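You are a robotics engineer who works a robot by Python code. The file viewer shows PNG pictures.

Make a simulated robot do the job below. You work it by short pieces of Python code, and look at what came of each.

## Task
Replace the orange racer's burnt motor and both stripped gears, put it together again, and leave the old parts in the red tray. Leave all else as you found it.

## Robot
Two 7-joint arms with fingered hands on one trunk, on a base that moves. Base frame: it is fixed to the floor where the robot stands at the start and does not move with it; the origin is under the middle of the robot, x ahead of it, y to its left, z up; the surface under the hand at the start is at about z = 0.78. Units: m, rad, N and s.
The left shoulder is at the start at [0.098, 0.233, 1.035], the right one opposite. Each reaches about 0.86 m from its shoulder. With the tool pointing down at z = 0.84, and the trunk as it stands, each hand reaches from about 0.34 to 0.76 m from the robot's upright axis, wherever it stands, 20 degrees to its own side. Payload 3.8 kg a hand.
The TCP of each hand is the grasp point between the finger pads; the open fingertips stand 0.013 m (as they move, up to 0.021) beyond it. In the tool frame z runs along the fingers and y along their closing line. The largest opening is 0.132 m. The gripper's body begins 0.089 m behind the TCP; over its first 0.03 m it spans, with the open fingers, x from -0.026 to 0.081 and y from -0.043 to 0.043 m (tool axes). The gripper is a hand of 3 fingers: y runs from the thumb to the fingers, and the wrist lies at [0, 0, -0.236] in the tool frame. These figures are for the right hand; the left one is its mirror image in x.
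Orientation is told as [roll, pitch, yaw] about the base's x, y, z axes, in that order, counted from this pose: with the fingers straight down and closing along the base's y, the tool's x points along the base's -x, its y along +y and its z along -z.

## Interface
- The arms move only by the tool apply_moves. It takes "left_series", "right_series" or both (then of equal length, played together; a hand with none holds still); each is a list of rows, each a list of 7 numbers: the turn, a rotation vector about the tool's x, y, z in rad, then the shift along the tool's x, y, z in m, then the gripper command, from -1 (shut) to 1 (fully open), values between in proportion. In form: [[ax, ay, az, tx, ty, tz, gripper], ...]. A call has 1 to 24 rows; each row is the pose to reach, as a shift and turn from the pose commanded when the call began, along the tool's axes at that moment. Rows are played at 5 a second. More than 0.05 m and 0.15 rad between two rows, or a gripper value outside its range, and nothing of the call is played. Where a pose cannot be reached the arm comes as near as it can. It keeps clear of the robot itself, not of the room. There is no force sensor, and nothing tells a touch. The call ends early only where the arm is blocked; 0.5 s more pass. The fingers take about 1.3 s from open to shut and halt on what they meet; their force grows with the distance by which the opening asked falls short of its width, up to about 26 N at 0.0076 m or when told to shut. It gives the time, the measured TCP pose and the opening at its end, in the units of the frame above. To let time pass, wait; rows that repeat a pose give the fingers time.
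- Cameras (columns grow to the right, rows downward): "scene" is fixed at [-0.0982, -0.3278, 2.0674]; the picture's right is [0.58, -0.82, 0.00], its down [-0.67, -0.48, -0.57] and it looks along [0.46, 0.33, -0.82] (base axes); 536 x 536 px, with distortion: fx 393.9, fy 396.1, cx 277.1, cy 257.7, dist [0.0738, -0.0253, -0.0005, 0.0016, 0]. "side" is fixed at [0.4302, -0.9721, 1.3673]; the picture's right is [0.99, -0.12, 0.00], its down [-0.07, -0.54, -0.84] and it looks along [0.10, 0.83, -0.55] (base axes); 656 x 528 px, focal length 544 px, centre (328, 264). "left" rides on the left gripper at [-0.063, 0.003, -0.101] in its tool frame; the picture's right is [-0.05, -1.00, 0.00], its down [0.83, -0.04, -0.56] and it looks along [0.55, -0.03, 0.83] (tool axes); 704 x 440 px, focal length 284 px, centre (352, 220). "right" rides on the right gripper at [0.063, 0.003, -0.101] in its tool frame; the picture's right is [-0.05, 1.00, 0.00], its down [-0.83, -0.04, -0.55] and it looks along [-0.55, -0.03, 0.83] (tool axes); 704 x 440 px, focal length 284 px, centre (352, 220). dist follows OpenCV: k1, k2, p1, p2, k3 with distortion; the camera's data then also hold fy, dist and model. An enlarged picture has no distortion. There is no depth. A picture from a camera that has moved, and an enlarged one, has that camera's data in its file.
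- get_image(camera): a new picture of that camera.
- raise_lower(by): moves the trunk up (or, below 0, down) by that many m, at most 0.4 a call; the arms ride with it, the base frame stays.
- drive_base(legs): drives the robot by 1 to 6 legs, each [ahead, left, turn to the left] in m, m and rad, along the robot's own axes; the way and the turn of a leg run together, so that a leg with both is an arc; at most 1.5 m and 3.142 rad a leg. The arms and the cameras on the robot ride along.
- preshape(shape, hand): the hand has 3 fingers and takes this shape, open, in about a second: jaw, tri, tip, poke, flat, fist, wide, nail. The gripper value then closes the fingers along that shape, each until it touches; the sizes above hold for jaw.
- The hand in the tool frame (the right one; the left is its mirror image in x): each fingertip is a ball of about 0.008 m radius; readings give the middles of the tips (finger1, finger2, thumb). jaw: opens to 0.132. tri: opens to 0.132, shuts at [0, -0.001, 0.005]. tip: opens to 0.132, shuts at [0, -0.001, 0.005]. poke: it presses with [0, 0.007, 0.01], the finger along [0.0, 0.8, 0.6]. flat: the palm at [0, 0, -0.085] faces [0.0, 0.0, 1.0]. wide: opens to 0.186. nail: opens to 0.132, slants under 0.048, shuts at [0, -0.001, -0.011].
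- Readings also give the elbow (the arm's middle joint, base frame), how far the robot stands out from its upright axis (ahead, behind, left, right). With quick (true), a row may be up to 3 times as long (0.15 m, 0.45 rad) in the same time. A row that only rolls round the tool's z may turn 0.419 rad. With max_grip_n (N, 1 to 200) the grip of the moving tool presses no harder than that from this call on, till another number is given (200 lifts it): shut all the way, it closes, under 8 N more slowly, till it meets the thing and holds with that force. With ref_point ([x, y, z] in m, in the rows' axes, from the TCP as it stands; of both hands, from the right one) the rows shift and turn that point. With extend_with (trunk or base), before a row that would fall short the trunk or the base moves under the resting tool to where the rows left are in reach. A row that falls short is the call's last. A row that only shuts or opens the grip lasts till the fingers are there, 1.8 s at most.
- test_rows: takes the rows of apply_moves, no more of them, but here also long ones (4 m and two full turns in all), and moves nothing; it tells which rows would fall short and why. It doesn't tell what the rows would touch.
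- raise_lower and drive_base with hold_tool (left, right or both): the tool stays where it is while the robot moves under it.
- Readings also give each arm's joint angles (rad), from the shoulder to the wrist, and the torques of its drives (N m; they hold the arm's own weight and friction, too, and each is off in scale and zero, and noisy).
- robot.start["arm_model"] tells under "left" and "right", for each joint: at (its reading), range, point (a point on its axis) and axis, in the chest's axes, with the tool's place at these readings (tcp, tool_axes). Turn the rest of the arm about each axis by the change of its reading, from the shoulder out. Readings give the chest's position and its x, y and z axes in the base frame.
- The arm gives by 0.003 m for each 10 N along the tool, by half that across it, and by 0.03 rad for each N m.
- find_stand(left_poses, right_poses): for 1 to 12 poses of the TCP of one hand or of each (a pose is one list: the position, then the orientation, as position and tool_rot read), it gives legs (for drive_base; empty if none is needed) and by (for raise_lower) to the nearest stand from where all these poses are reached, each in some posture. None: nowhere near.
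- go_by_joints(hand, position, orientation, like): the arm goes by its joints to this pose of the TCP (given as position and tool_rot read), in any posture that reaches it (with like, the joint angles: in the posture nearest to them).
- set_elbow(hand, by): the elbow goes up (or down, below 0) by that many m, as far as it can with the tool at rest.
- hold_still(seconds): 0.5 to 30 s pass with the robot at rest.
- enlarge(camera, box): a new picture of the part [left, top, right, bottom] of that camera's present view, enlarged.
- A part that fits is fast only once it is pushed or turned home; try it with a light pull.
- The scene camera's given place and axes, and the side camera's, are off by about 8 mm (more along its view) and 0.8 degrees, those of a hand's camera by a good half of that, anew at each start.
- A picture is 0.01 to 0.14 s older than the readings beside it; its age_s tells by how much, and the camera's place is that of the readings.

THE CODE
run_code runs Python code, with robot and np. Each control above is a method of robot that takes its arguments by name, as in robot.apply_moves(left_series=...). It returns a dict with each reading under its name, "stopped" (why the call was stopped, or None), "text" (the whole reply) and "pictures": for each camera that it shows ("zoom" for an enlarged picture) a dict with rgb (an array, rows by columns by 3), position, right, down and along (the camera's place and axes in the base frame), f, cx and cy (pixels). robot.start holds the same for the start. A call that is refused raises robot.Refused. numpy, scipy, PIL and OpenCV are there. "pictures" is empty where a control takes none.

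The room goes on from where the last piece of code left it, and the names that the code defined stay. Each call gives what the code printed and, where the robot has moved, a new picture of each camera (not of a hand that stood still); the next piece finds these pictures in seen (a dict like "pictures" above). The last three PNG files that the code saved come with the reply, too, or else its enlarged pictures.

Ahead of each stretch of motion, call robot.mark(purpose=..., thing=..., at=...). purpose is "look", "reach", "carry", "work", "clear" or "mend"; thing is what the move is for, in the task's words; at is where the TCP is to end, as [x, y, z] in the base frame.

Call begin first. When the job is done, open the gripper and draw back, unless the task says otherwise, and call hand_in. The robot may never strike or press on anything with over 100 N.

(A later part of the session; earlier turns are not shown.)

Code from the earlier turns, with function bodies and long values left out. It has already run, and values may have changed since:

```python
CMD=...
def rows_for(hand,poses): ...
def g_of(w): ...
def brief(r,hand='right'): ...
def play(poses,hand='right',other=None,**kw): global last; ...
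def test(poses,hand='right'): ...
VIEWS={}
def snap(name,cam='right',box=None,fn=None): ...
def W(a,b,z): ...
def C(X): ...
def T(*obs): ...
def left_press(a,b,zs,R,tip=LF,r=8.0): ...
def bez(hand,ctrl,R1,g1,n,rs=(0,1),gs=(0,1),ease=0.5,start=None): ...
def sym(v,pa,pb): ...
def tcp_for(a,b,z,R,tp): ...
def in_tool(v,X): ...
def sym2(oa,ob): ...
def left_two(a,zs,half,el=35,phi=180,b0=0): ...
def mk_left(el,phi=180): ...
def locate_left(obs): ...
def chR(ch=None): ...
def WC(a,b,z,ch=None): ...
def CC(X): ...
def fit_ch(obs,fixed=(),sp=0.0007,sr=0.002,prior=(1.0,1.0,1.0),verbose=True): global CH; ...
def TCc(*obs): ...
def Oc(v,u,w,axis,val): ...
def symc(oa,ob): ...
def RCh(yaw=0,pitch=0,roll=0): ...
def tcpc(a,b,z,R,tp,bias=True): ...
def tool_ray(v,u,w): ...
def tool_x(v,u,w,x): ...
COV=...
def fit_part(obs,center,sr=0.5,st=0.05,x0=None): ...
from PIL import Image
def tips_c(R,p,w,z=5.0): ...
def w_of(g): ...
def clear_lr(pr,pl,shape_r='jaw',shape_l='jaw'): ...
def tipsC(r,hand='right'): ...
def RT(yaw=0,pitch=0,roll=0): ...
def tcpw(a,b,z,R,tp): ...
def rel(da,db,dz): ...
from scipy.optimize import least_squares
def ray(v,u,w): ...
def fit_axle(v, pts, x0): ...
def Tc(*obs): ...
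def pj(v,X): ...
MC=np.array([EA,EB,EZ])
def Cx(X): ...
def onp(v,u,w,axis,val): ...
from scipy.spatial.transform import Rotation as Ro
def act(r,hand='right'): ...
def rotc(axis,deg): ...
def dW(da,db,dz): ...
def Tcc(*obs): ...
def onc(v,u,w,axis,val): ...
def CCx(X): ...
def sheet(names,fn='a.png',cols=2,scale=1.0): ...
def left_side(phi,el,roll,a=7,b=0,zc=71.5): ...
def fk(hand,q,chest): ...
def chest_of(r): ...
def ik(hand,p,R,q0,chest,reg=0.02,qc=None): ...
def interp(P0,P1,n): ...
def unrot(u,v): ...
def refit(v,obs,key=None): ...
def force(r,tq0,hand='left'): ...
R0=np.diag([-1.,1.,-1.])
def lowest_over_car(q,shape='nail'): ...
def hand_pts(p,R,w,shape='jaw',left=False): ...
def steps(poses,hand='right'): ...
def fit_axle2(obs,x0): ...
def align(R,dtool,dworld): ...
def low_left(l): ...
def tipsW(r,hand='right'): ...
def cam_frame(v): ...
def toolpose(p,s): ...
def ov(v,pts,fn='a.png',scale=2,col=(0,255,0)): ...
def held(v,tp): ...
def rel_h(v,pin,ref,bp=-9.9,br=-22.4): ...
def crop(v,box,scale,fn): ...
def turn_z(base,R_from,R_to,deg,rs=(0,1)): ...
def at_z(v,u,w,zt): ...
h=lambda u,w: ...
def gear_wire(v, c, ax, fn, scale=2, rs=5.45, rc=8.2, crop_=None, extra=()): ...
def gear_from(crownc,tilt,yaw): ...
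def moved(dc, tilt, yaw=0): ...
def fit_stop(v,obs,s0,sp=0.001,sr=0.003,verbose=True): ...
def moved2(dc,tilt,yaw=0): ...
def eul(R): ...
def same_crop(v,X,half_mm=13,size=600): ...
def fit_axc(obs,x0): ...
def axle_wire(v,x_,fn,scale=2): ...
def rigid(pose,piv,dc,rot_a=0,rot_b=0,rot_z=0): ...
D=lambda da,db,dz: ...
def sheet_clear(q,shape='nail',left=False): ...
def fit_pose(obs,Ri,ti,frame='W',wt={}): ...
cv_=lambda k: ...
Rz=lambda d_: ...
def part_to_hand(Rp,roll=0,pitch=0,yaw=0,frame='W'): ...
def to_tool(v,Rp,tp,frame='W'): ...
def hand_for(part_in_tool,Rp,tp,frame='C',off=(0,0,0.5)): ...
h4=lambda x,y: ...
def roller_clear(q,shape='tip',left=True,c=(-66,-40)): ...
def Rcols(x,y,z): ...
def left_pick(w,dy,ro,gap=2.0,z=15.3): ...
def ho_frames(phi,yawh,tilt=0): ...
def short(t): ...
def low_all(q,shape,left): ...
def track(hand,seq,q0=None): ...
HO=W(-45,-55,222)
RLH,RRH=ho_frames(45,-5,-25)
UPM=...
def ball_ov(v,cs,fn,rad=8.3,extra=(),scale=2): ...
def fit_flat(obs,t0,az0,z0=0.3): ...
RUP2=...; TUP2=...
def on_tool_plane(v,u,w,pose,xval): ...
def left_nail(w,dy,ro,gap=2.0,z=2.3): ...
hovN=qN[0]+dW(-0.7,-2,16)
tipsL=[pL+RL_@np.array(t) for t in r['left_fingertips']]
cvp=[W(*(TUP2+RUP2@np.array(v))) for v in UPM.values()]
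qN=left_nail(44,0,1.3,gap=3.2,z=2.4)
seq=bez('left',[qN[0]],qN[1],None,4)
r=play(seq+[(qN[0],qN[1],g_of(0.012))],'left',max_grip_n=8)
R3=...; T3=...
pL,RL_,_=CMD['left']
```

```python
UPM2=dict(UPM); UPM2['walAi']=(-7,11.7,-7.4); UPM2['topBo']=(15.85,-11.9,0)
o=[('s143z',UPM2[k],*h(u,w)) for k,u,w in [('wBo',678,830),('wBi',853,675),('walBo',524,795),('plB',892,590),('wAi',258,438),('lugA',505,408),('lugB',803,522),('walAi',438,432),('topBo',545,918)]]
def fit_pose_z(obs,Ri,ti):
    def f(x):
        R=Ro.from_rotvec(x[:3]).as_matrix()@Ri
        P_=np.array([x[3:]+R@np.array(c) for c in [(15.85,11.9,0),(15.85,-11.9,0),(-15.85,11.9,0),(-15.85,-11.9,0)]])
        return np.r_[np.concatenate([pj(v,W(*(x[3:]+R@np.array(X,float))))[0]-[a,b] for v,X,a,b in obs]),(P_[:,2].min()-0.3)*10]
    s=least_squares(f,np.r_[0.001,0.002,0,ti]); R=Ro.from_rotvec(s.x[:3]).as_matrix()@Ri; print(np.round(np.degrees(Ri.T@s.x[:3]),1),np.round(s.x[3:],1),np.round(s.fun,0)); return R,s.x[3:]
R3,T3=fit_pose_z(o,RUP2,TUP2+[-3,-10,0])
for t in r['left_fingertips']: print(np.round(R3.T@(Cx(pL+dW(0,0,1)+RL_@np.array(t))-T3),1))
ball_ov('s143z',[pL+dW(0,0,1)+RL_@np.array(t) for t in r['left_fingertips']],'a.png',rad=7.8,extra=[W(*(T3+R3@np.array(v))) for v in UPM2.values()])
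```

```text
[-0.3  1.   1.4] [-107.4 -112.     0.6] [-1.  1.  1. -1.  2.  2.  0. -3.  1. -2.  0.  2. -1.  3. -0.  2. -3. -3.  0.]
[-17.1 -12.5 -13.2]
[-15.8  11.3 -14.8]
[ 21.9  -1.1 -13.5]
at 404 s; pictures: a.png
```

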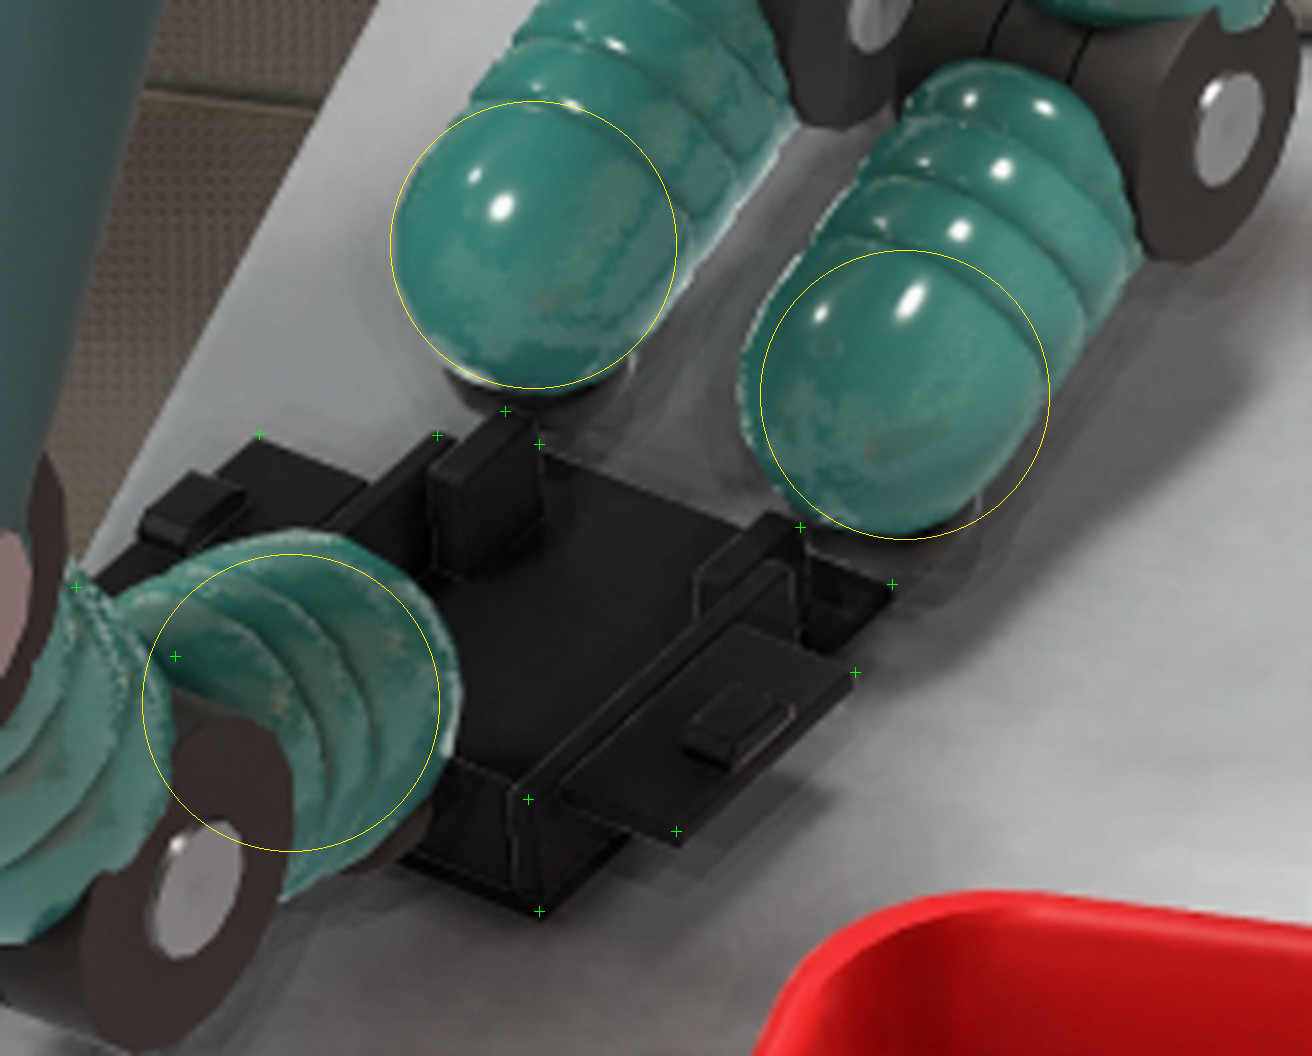

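```python
pl,Rl,gl=CMD['left']
r=play([(pl+dW(0,-0.2*z/3,z),Rl,gl) for z in (3,8,15)],'left')
print(np.round(np.array(r['left_fingertips'])*1000,1))
p=snap('l144','left',[262,150,442,262],None); p=snap('s144','side',[225,275,305,340],'b.png')
Image.fromarray(np.clip((VIEWS['l144']['rgb']/255.)**0.7*290,0,255).astype('uint8')).resize((1408,880),Image.LANCZOS).save('a.png')
```

```text
t 404.6 left pos [ 0.3948 -0.2272  0.7977] err mm [-0.2 -0.2  0.3] rot err mrad [ 3. -2. -3.] w 0.0193 stopped None
[[-12.2  16.6 -11.1]
 [ 11.9  16.9 -11.5]
 [  0.4 -21.1 -11.6]]
at 405 s; pictures: scene, left, side, b.png, a.png
```

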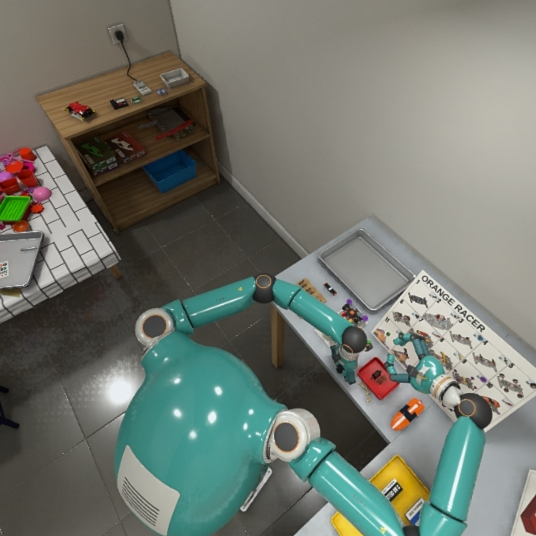

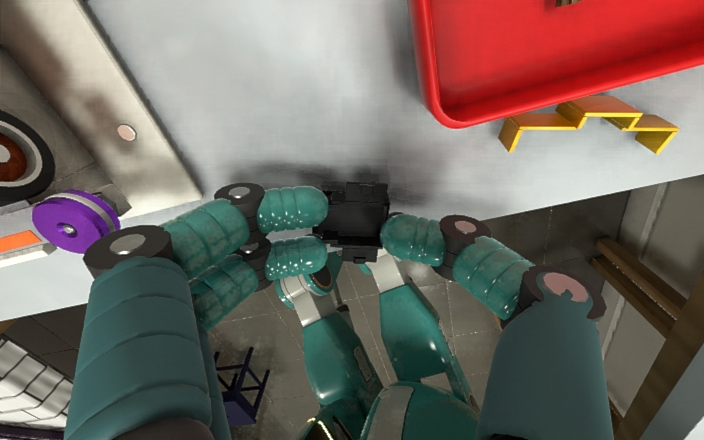

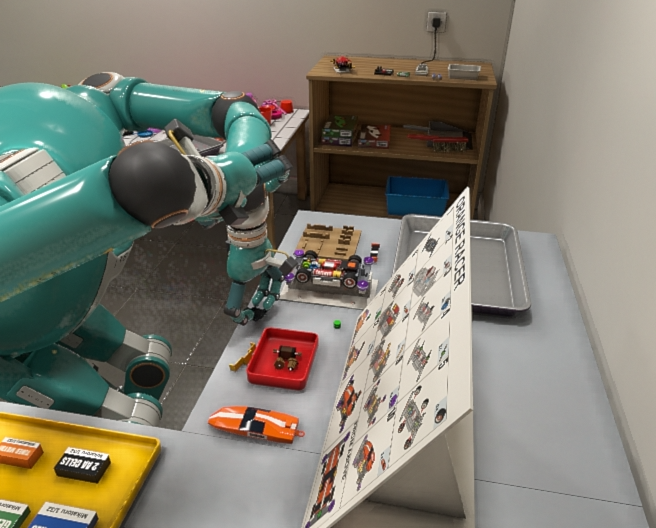

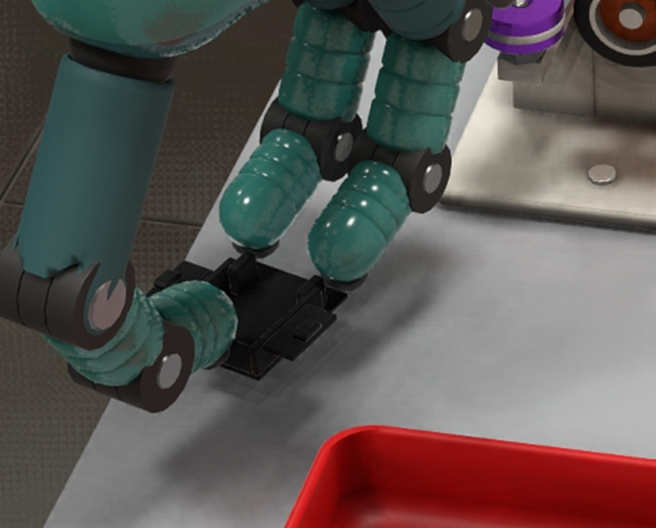

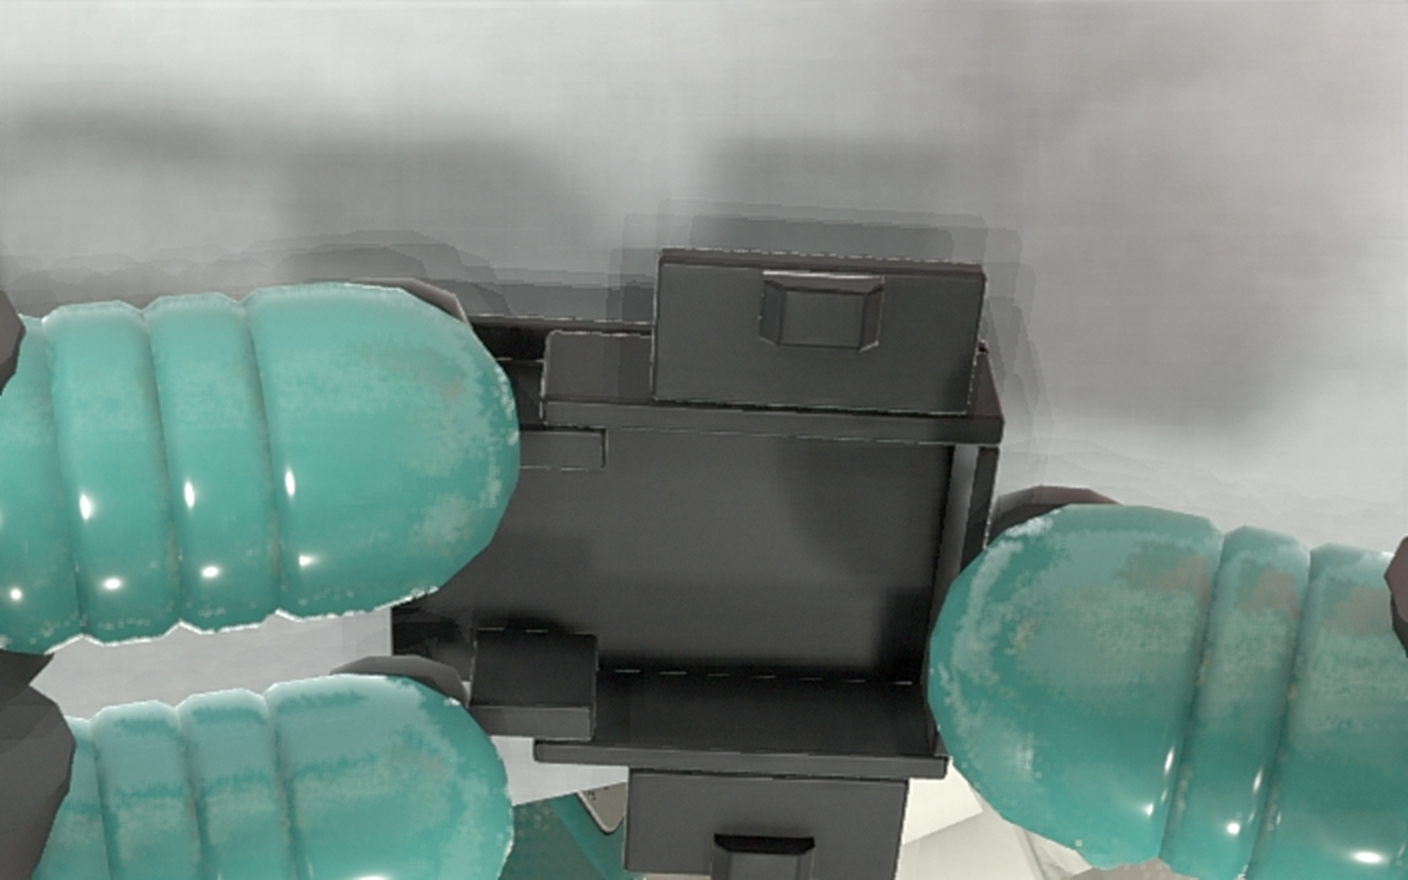

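```python
pl0=pL+dW(0,0,1)
CVL=(RL_.T@MC.T@R3, RL_.T@(W(*T3)-pl0)*1000); print(np.round(CVL[0],3),np.round(CVL[1],1))
RcovH=np.c_[RRH[:,0],-RRH[:,1],-RRH[:,2]]   # cover axes in the base frame at the hand-over
topH=HO
RLH=RcovH@CVL[0].T; pLH=topH-RLH@CVL[1]/1000
gripR=topH+RcovH@np.array([0.4,0,-5.0])/1000
preR=gripR-RRH[:,2]*0.022
pl,Rl,gl=CMD['left']
sL=bez('left',[pl+dW(0,-6,90),pLH+dW(-15,0,-25),pLH],RLH,None,20,rs=(0.12,0.97),ease=0.6)
sR=[tuple(CMD['right'])]*12+bez('right',[preR],None,None,10,ease=1.0)
sL=sL+[sL[-1]]*2
print(steps(sL,'left'),steps(sR,'right'))
print([roller_clear(q,'nail') for q in sL][:10]); print([low_all(q,'nail',True) for q in sL]); print([float(clear_lr(a,b,'nail','nail')[0]) for a,b in zip(sR,sL)])
print(robot.test_rows(right_series=rows_for('right',sR),left_series=rows_for('left',sL))['text'])
b=track('left',sL); print(np.round(b[0],2),b[1:])
```

```text
[[ 0.024  1.     0.006]
 [-0.999  0.025 -0.039]
 [-0.04  -0.005  0.999]] [1.1 0.3 2.8]
(np.float64(0.014691611167127305), np.float64(0.11996187376148966)) (np.float64(0.021904079999853963), np.float64(0.0))
[16.8, 20.8, 22.2, 23.2, 25.4, 29.3, 32.8, 36.5, 41.8, 48.5]
[-0.4, 6.9, 15.2, 12.5, 12.6, 19.3, 22.3, 25.6, 24.7, 33.3, 41.9, 48.4, 53.0, 57.5, 61.7, 65.7, 69.5, 67.7, 59.9, 59.3, 59.3, 59.3]
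[57.4, 55.8, 71.3, 97.2, 118.8, 134.0, 143.7, 141.6, 142.7, 145.7, 150.3, 152.9, 150.9, 143.4, 131.6, 115.5, 95.9, 76.6, 59.1, 40.4, 29.3, 25.3]
every row is in reach
left fingertips at the last pose, as now bent (base frame): [[0.495, -0.187, 0.994], [0.476, -0.187, 0.979], [0.466, -0.166, 1.011]]
right fingertips at the last pose, as now bent (base frame): [[0.471, -0.206, 1.036], [0.484, -0.219, 1.021], [0.443, -0.214, 1.0]]
[ 1.35  0.15 -0.36  1.36 -0.89  1.07 -2.02] (0.43, 0.0, array([-293.,  271.,   25.]), array([-33., 164., 127.]))
at 405 s; pictures: scene, side
```

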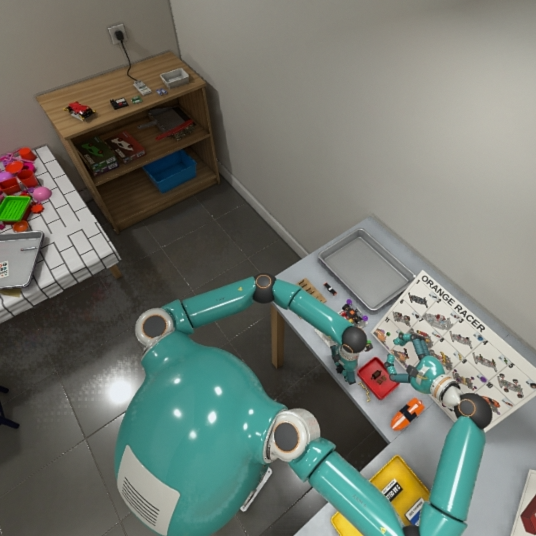

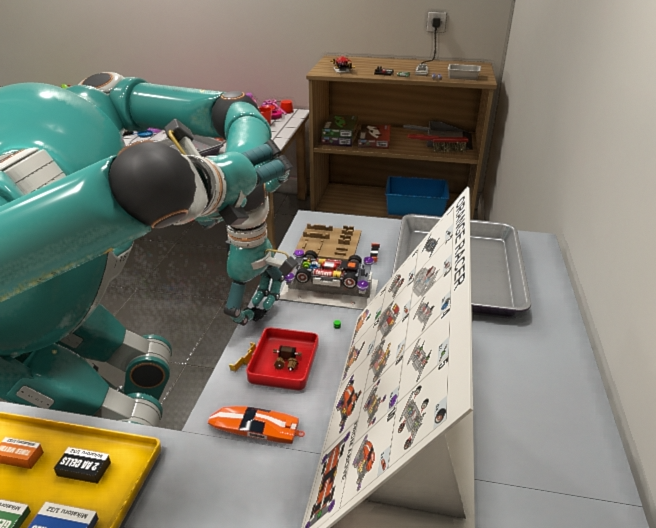

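```python
robot.mark(purpose='mend',thing='front gear cover, handed to the right hand top first',at=list(gripR))
r=play(sR,'right',other=sL); brief(r,'left')
print(np.round(r['left_joint angles'],2),np.round(r['right_joint angles'],2),np.round(C(np.array(r['left_elbow']))),np.round(C(np.array(r['right_elbow']))))
print(np.round(np.array(r['left_fingertips'])*1000,1),np.round(np.array(r['right_fingertips'])*1000,1))
p=snap('r145','right',[262,120,442,232],None)
ov('r145',[topH+RcovH@cv_(k)/1000 for k in COV],'a.png')
p=snap('l145','left',[242,130,462,267],'b.png')
```

```text
t 409.4 right pos [ 0.464  -0.2026  1.0097] err mm [-1.2  1.   0.3] rot err mrad [-1.  3. -0.] w 0.0282 stopped None
t 409.4 left pos [ 0.4742 -0.1873  1.0026] err mm [ 1.3 -0.2  0.9] rot err mrad [-6.  0. -3.] w 0.019 stopped None
[ 1.35  0.16 -0.38  1.36 -0.86  1.06 -2.03] [ 2.48  2.05 -1.82  2.18  2.66 -0.7  -0.2 ] [-292.  273.   23.] [-268. -502.  322.]
[[-12.2  16.6 -11.1]
 [ 11.3  17.2 -10.3]
 [ -0.1 -19.3 -11.2]] [[ 12.3  22.1 -11.8]
 [-12.4  21.7 -11.3]
 [  0.1 -22.8 -11.9]]
at 409 s; pictures: scene, right, left, side, a.png, b.png
```

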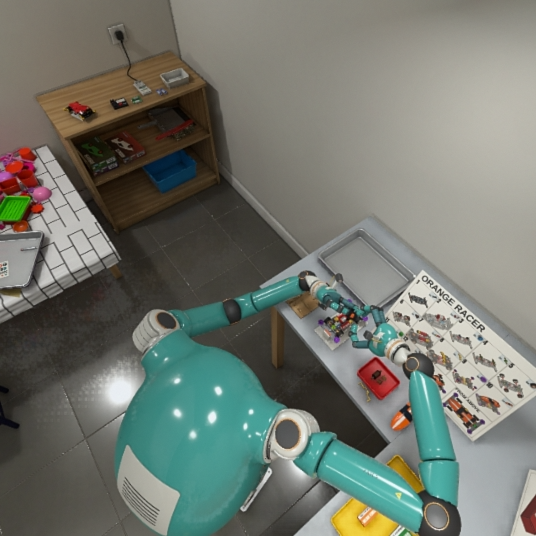

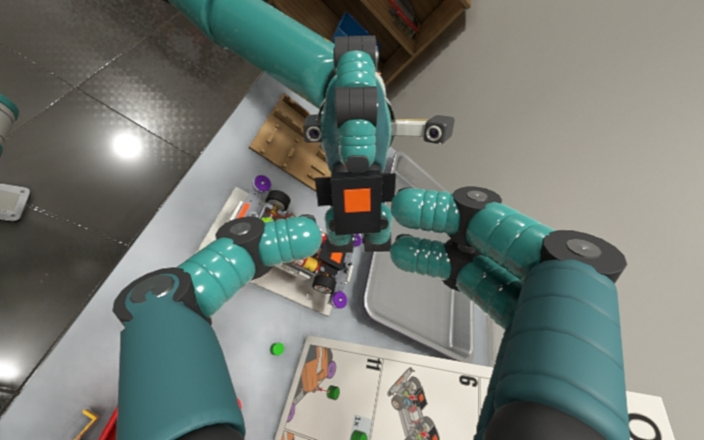

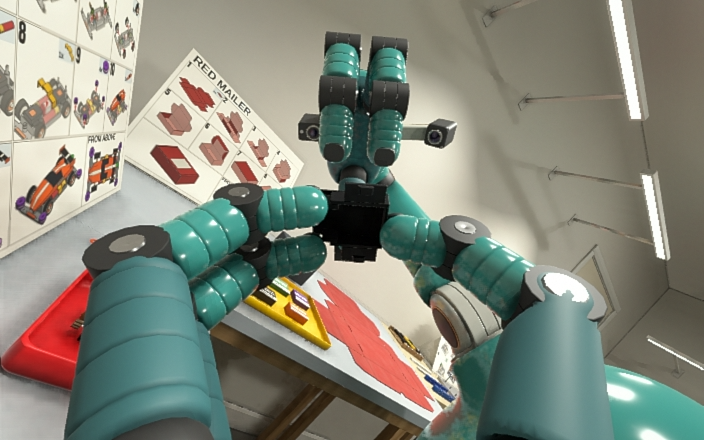

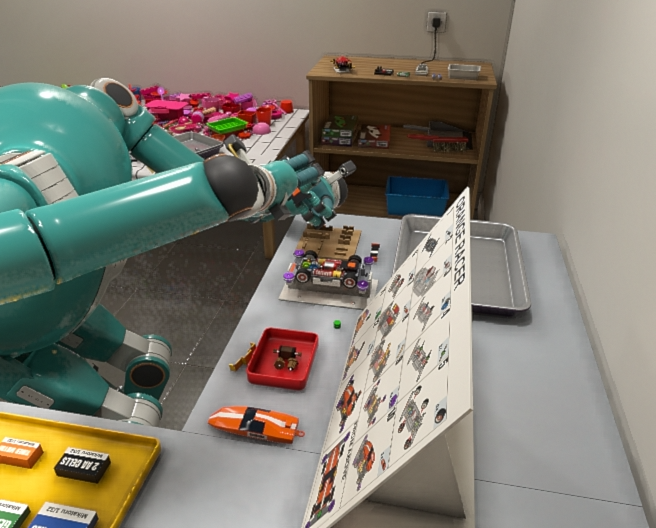

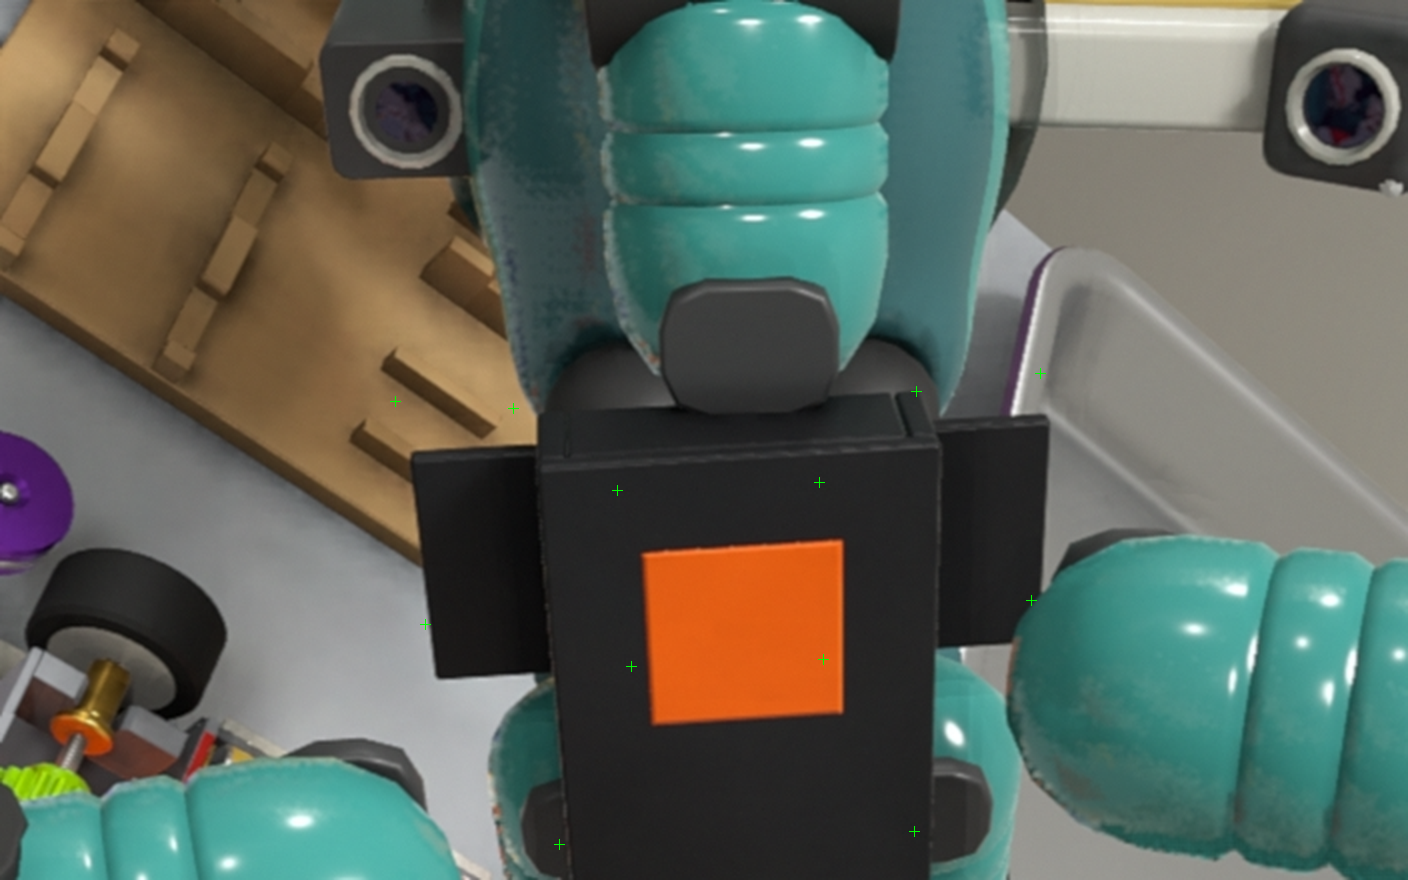

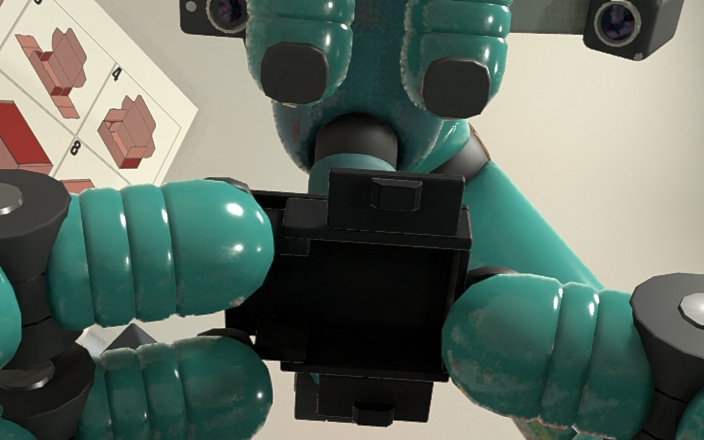

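```python
p=snap('r145b','right',[300,160,420,245],None)
o1=[('r145',cv_(k),*h(u,w)) for k,u,w in [('RR',939,447),('RL',541,470),('s3',642,553),('s4',843,540),('s1',843,712),('s2',652,724),('w2',412,462),('w1',436,678),('w4',1048,427)]]
Rh_,th_=fit_pose(o1,MC@RcovH,Cx(topH))
print(np.round(to_tool('r145',Rh_,th_)[1],2), np.round(np.degrees(Ro.from_matrix((MC@RcovH).T@Rh_).as_rotvec()),2))
ov('r145b',[W(*(th_+Rh_@cv_(k))) for k in COV],'a.png')
```

```text
t [-41.91 -56.79 220.82] zyx [151.7 -41.2 -52. ] res [ 0.  1. -0.  1.  0. -1. -0. -1. -1. -1. -0. -1. -0.  0.  0.  2.  1. -0.]
[-3.9   1.08 16.13] [ 4.33 -0.52 -1.27]
at 409 s; pictures: a.png
```

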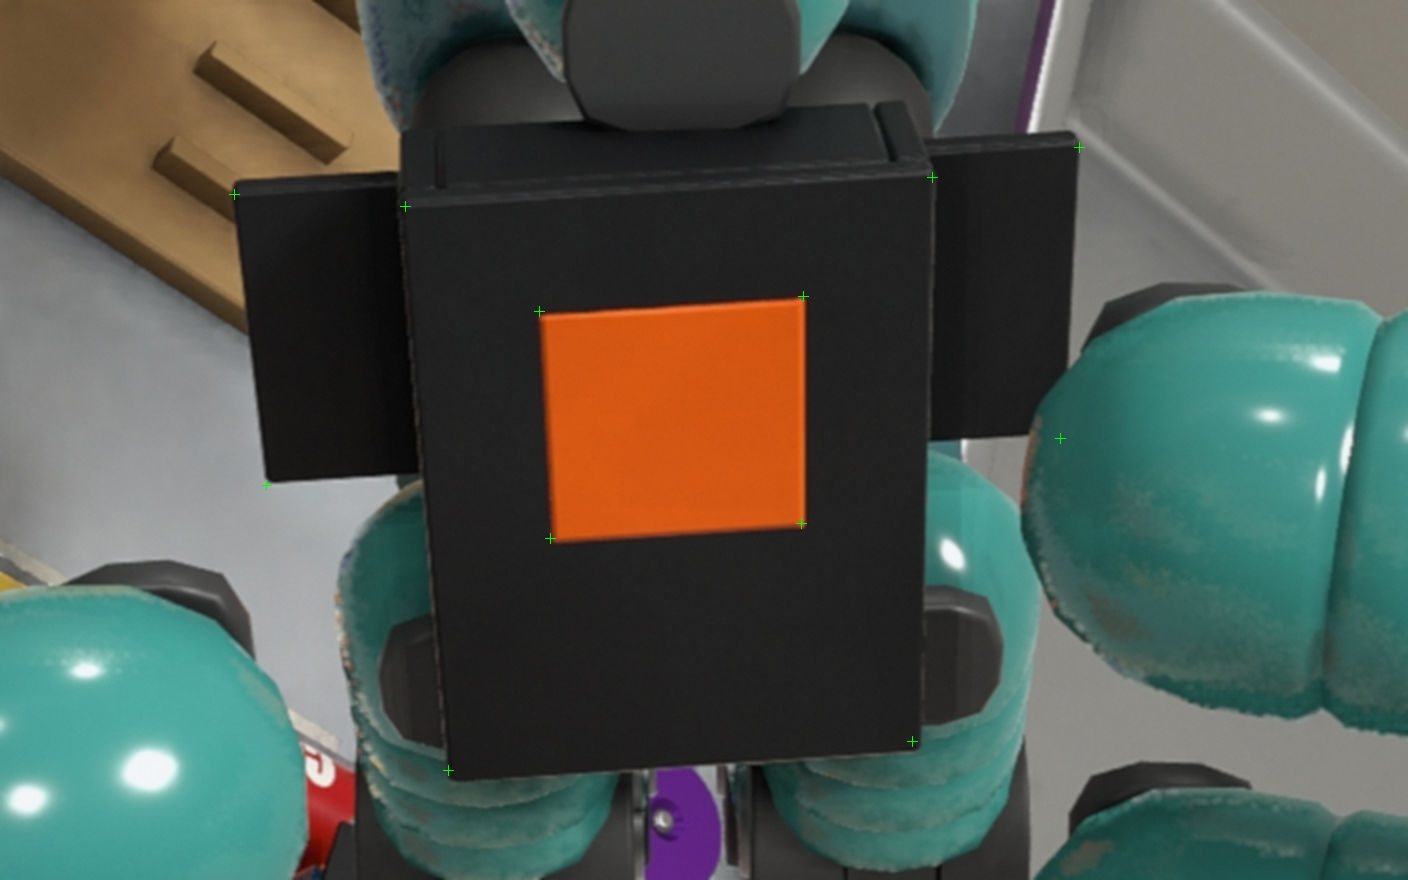

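```python
o1b=[('r145b',cv_(k),*h(u,w)) for k,u,w in [('RR',932,177),('RL',405,206),('FL',449,779),('FR',920,750),('s3',541,316),('s4',805,298),('s1',805,526),('s2',553,542),('w2',235,194),('w1',267,483),('w4',1078,147)]]
Rh_,th_=fit_pose(o1b,MC@RcovH,Cx(topH))
print(np.round(to_tool('r145',Rh_,th_)[1],2), np.round(np.degrees(Ro.from_matrix((MC@RcovH).T@Rh_).as_rotvec()),2))
# left tips in the cover frame, by the left's commanded pose
pl,Rl,gl=CMD['left']
for t in r['left_fingertips']: print(np.round(Rh_.T@(Cx(pl+Rl@np.array(t))-th_),1))
```

```text
t [-42.04 -57.22 221.23] zyx [151.  -40.5 -52. ] res [ 1.  0. -0.  0.  0. -1. -2. -1. -1. -2. -0. -1. -0.  0. -1. -0. -0.  1.  1.  3.  2.  1.]
[-3.7   1.15 15.55] [ 3.86  0.33 -1.01]
[-12.5 -12.9 -15.3]
[-13.   10.6 -15.9]
[ 23.5  -1.  -14.5]
at 409 s; pictures: none, as the robot has not moved
```

```python
Rh2=Rh_@Ro.from_euler('x',-0.4,degrees=True).as_matrix()
RGR=part_to_hand(Rh2@Rz(180),roll=1.2)
gripR=W(*(th_+Rh2@np.array([0.6,0,-5.2])))
pc,Rc,g_=CMD['right']
seq=bez('right',[gripR-RGR[:,2]*0.012,gripR],RGR,None,5,rs=(0,0.6))
print([float(clear_lr(q,CMD['left'],'nail','nail')[0]) for q in seq]); test(seq,'right')
r=play(seq,'right')
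p=snap('r146','right',[262,160,442,272],None)
ov('r146',[W(*(th_+Rh_@cv_(k))) for k in COV],'a.png')
p=snap('l146','left',[272,130,432,230],None)
Image.fromarray(np.clip((VIEWS['l146']['rgb']/255.)**0.7*280,0,255).astype('uint8')).resize((1408,880),Image.LANCZOS).save('b.png')
```

```text
[22.1, 17.5, 12.4, 8.0, 5.1]
every row is in reach
right fingertips at the last pose, as now bent (base frame): [[0.482, -0.19, 1.026], [0.494, -0.203, 1.01], [0.452, -0.198, 0.991]]
t 410.6 right pos [ 0.4736 -0.187   0.9992] err mm [-1.1  1.  -0. ] rot err mrad [ 0. -1.  2.] w 0.0282 stopped None
at 411 s; pictures: scene, right, side, a.png, b.png
```

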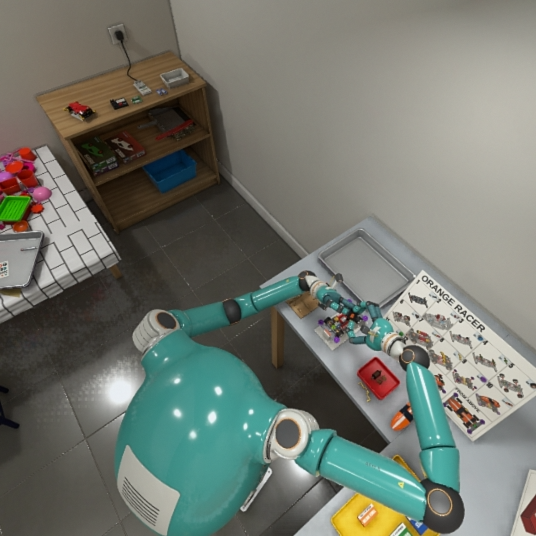

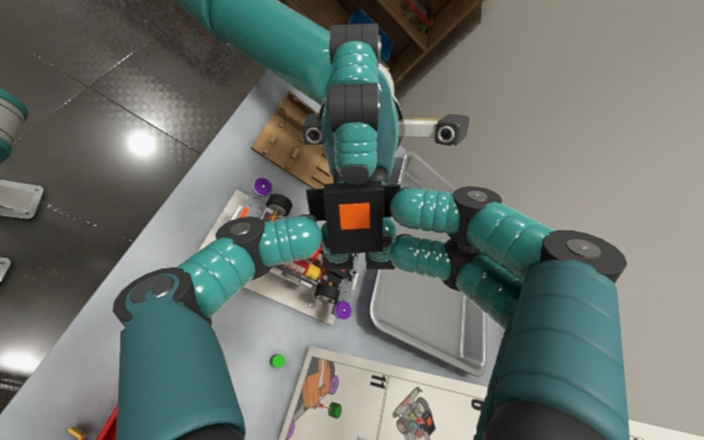

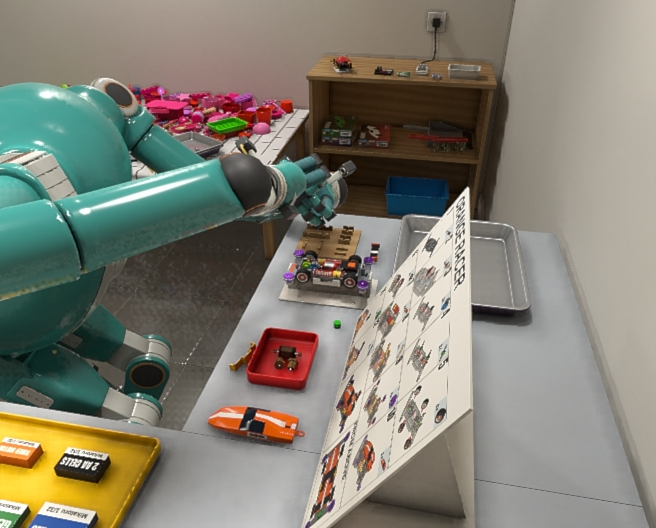

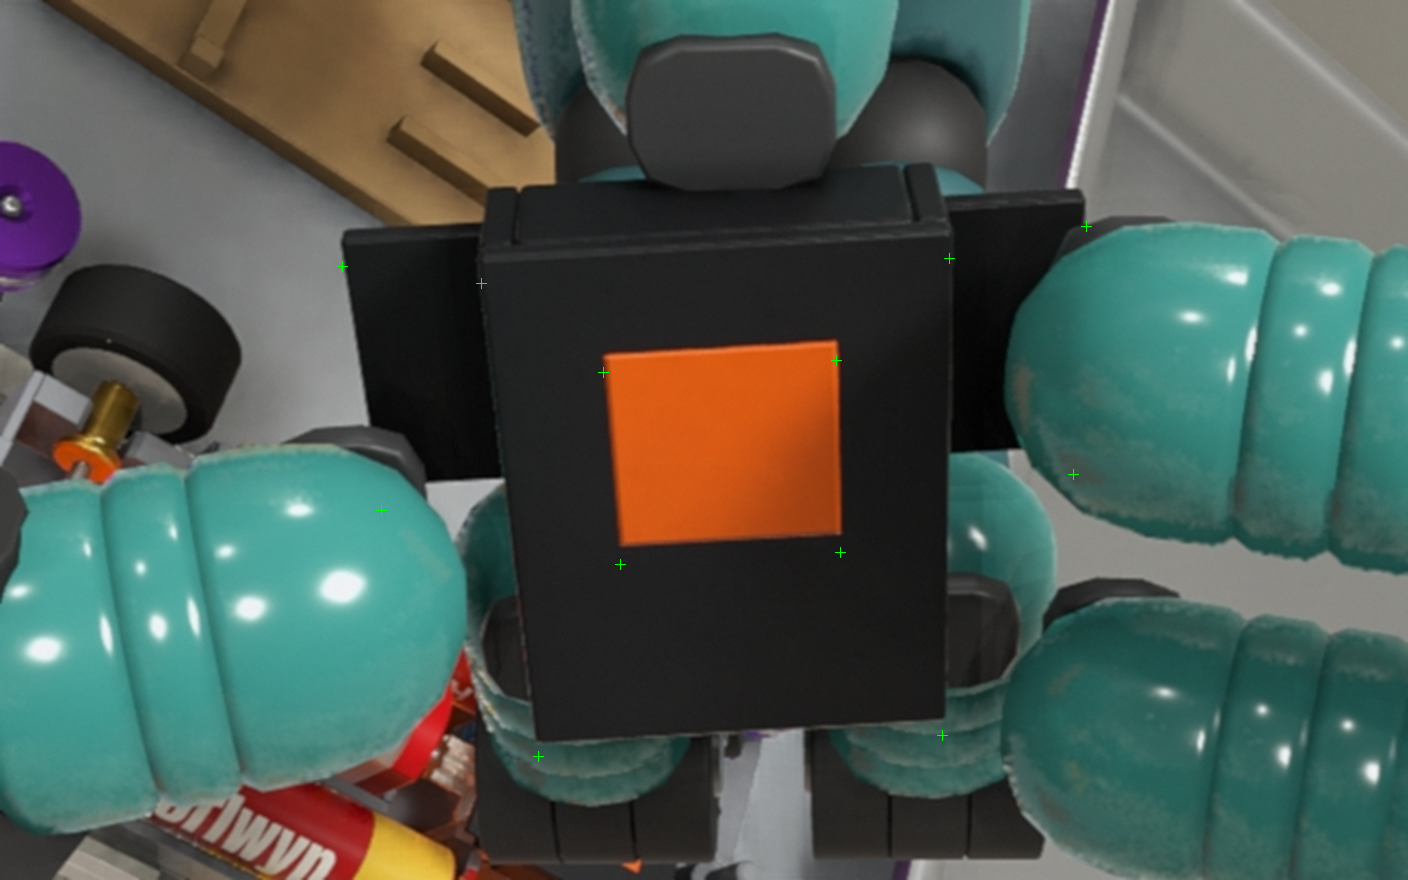

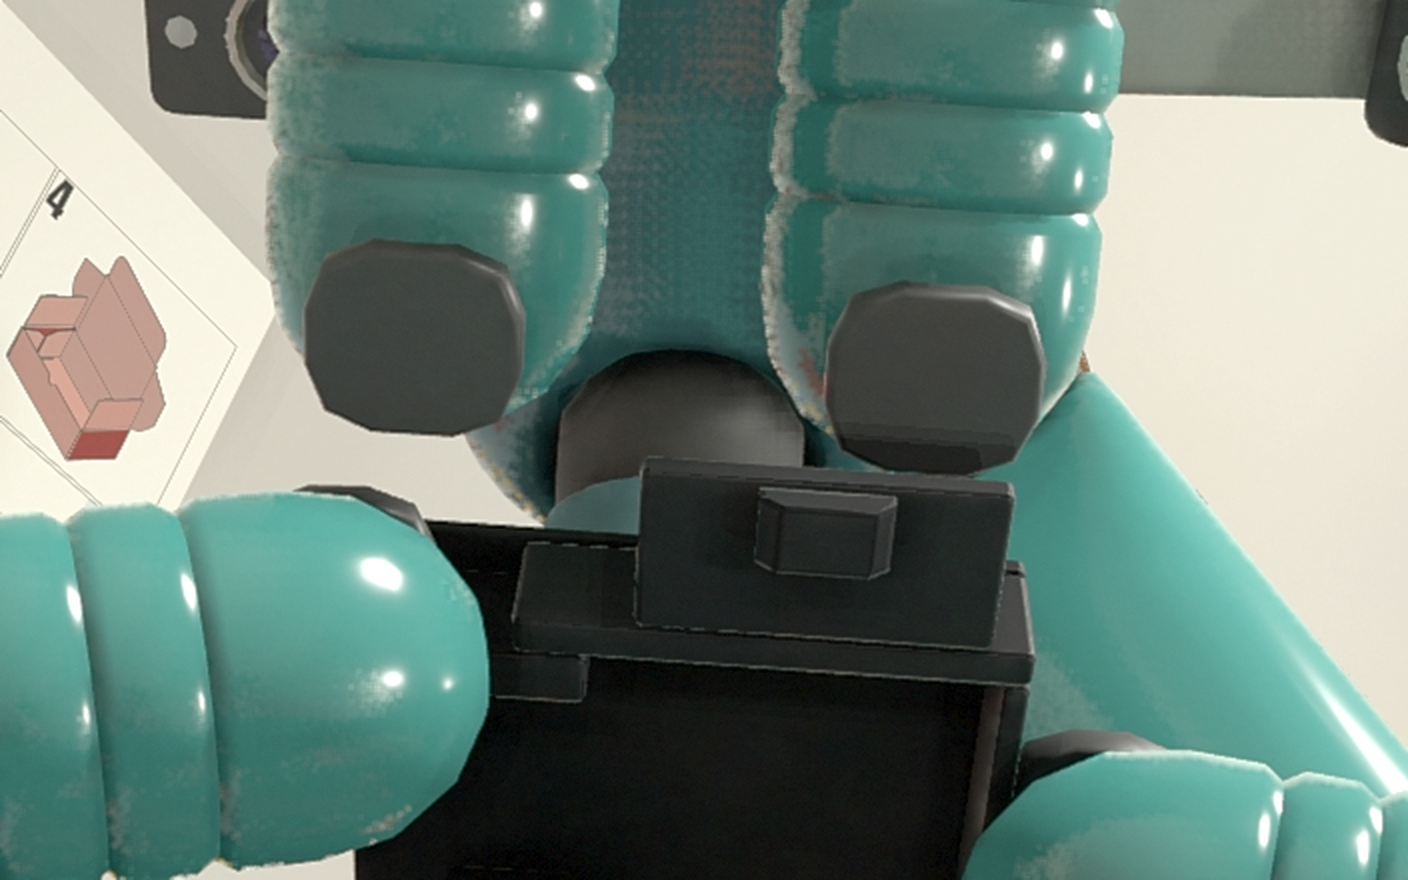

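```python
o1=[('r146',cv_(k),*h(u,w)) for k,u,w in [('RR',949,238),('RL',482,263),('FL',538,741),('FR',945,719),('s3',604,354),('s4',838,341),('s1',841,533),('s2',621,546),('w2',342,243),('w4',1086,203)]]
Rh_,th_=fit_pose(o1,Rh_,th_); ct=to_tool('r146',Rh_,th_); print(np.round(ct[1],2),np.round(Ro.from_matrix(R0@ct[0]@Rz(180)).as_euler('ZYX',degrees=True),1))
pc,Rc,g_=CMD['right']
dz=np.clip(ct[1][2]+5.7,0,2.0); tgt=pc+Rc@np.array([0.5*(ct[1][0]+0.5),0,dz])/1000; print(dz)
r=play([(tgt,Rc,g_),(tgt,Rc,g_of(0.011))],'right',max_grip_n=9)
print(np.round(np.array(r['left_fingertips'])*1000,1),np.round(np.array(r['right_fingertips'])*1000,1),r['left_grip_width'])
p=snap('r147','right',[262,160,442,272],None)
Image.fromarray(VIEWS['r147']['rgb']).resize((1408,880),Image.LANCZOS).save('a.png')
p=snap('l147','left',[272,130,432,230],None)
Image.fromarray(np.clip((VIEWS['l147']['rgb']/255.)**0.7*280,0,255).astype('uint8')).resize((1408,880),Image.LANCZOS).save('b.png')
```

```text
t [-42.68 -56.56 221.86] zyx [150.9 -40.4 -51.8] res [ 1. -1. -0. -0.  0. -1. -0. -0. -0. -1. -0. -1.  0.  0. -0. -0. -0.  2.  1.  1.]
[ 0.48  0.19 -4.93] [ 0.  -0.1 -1.7]
0.7733756879438705
t 412.1 right pos [ 0.4744 -0.1875  0.9995] err mm [-0.3 -0.4  0.3] rot err mrad [-0. -2.  0.] w 0.0179 stopped None
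[[-12.2  16.6 -11.1]
 [ 11.3  17.2 -10.3]
 [ -0.1 -19.3 -11.2]] [[ 11.6  16.7 -11.2]
 [-12.3  17.  -11. ]
 [ -0.3 -18.7 -11.9]] 0.0195
at 412 s; pictures: scene, right, side, a.png, b.png
```

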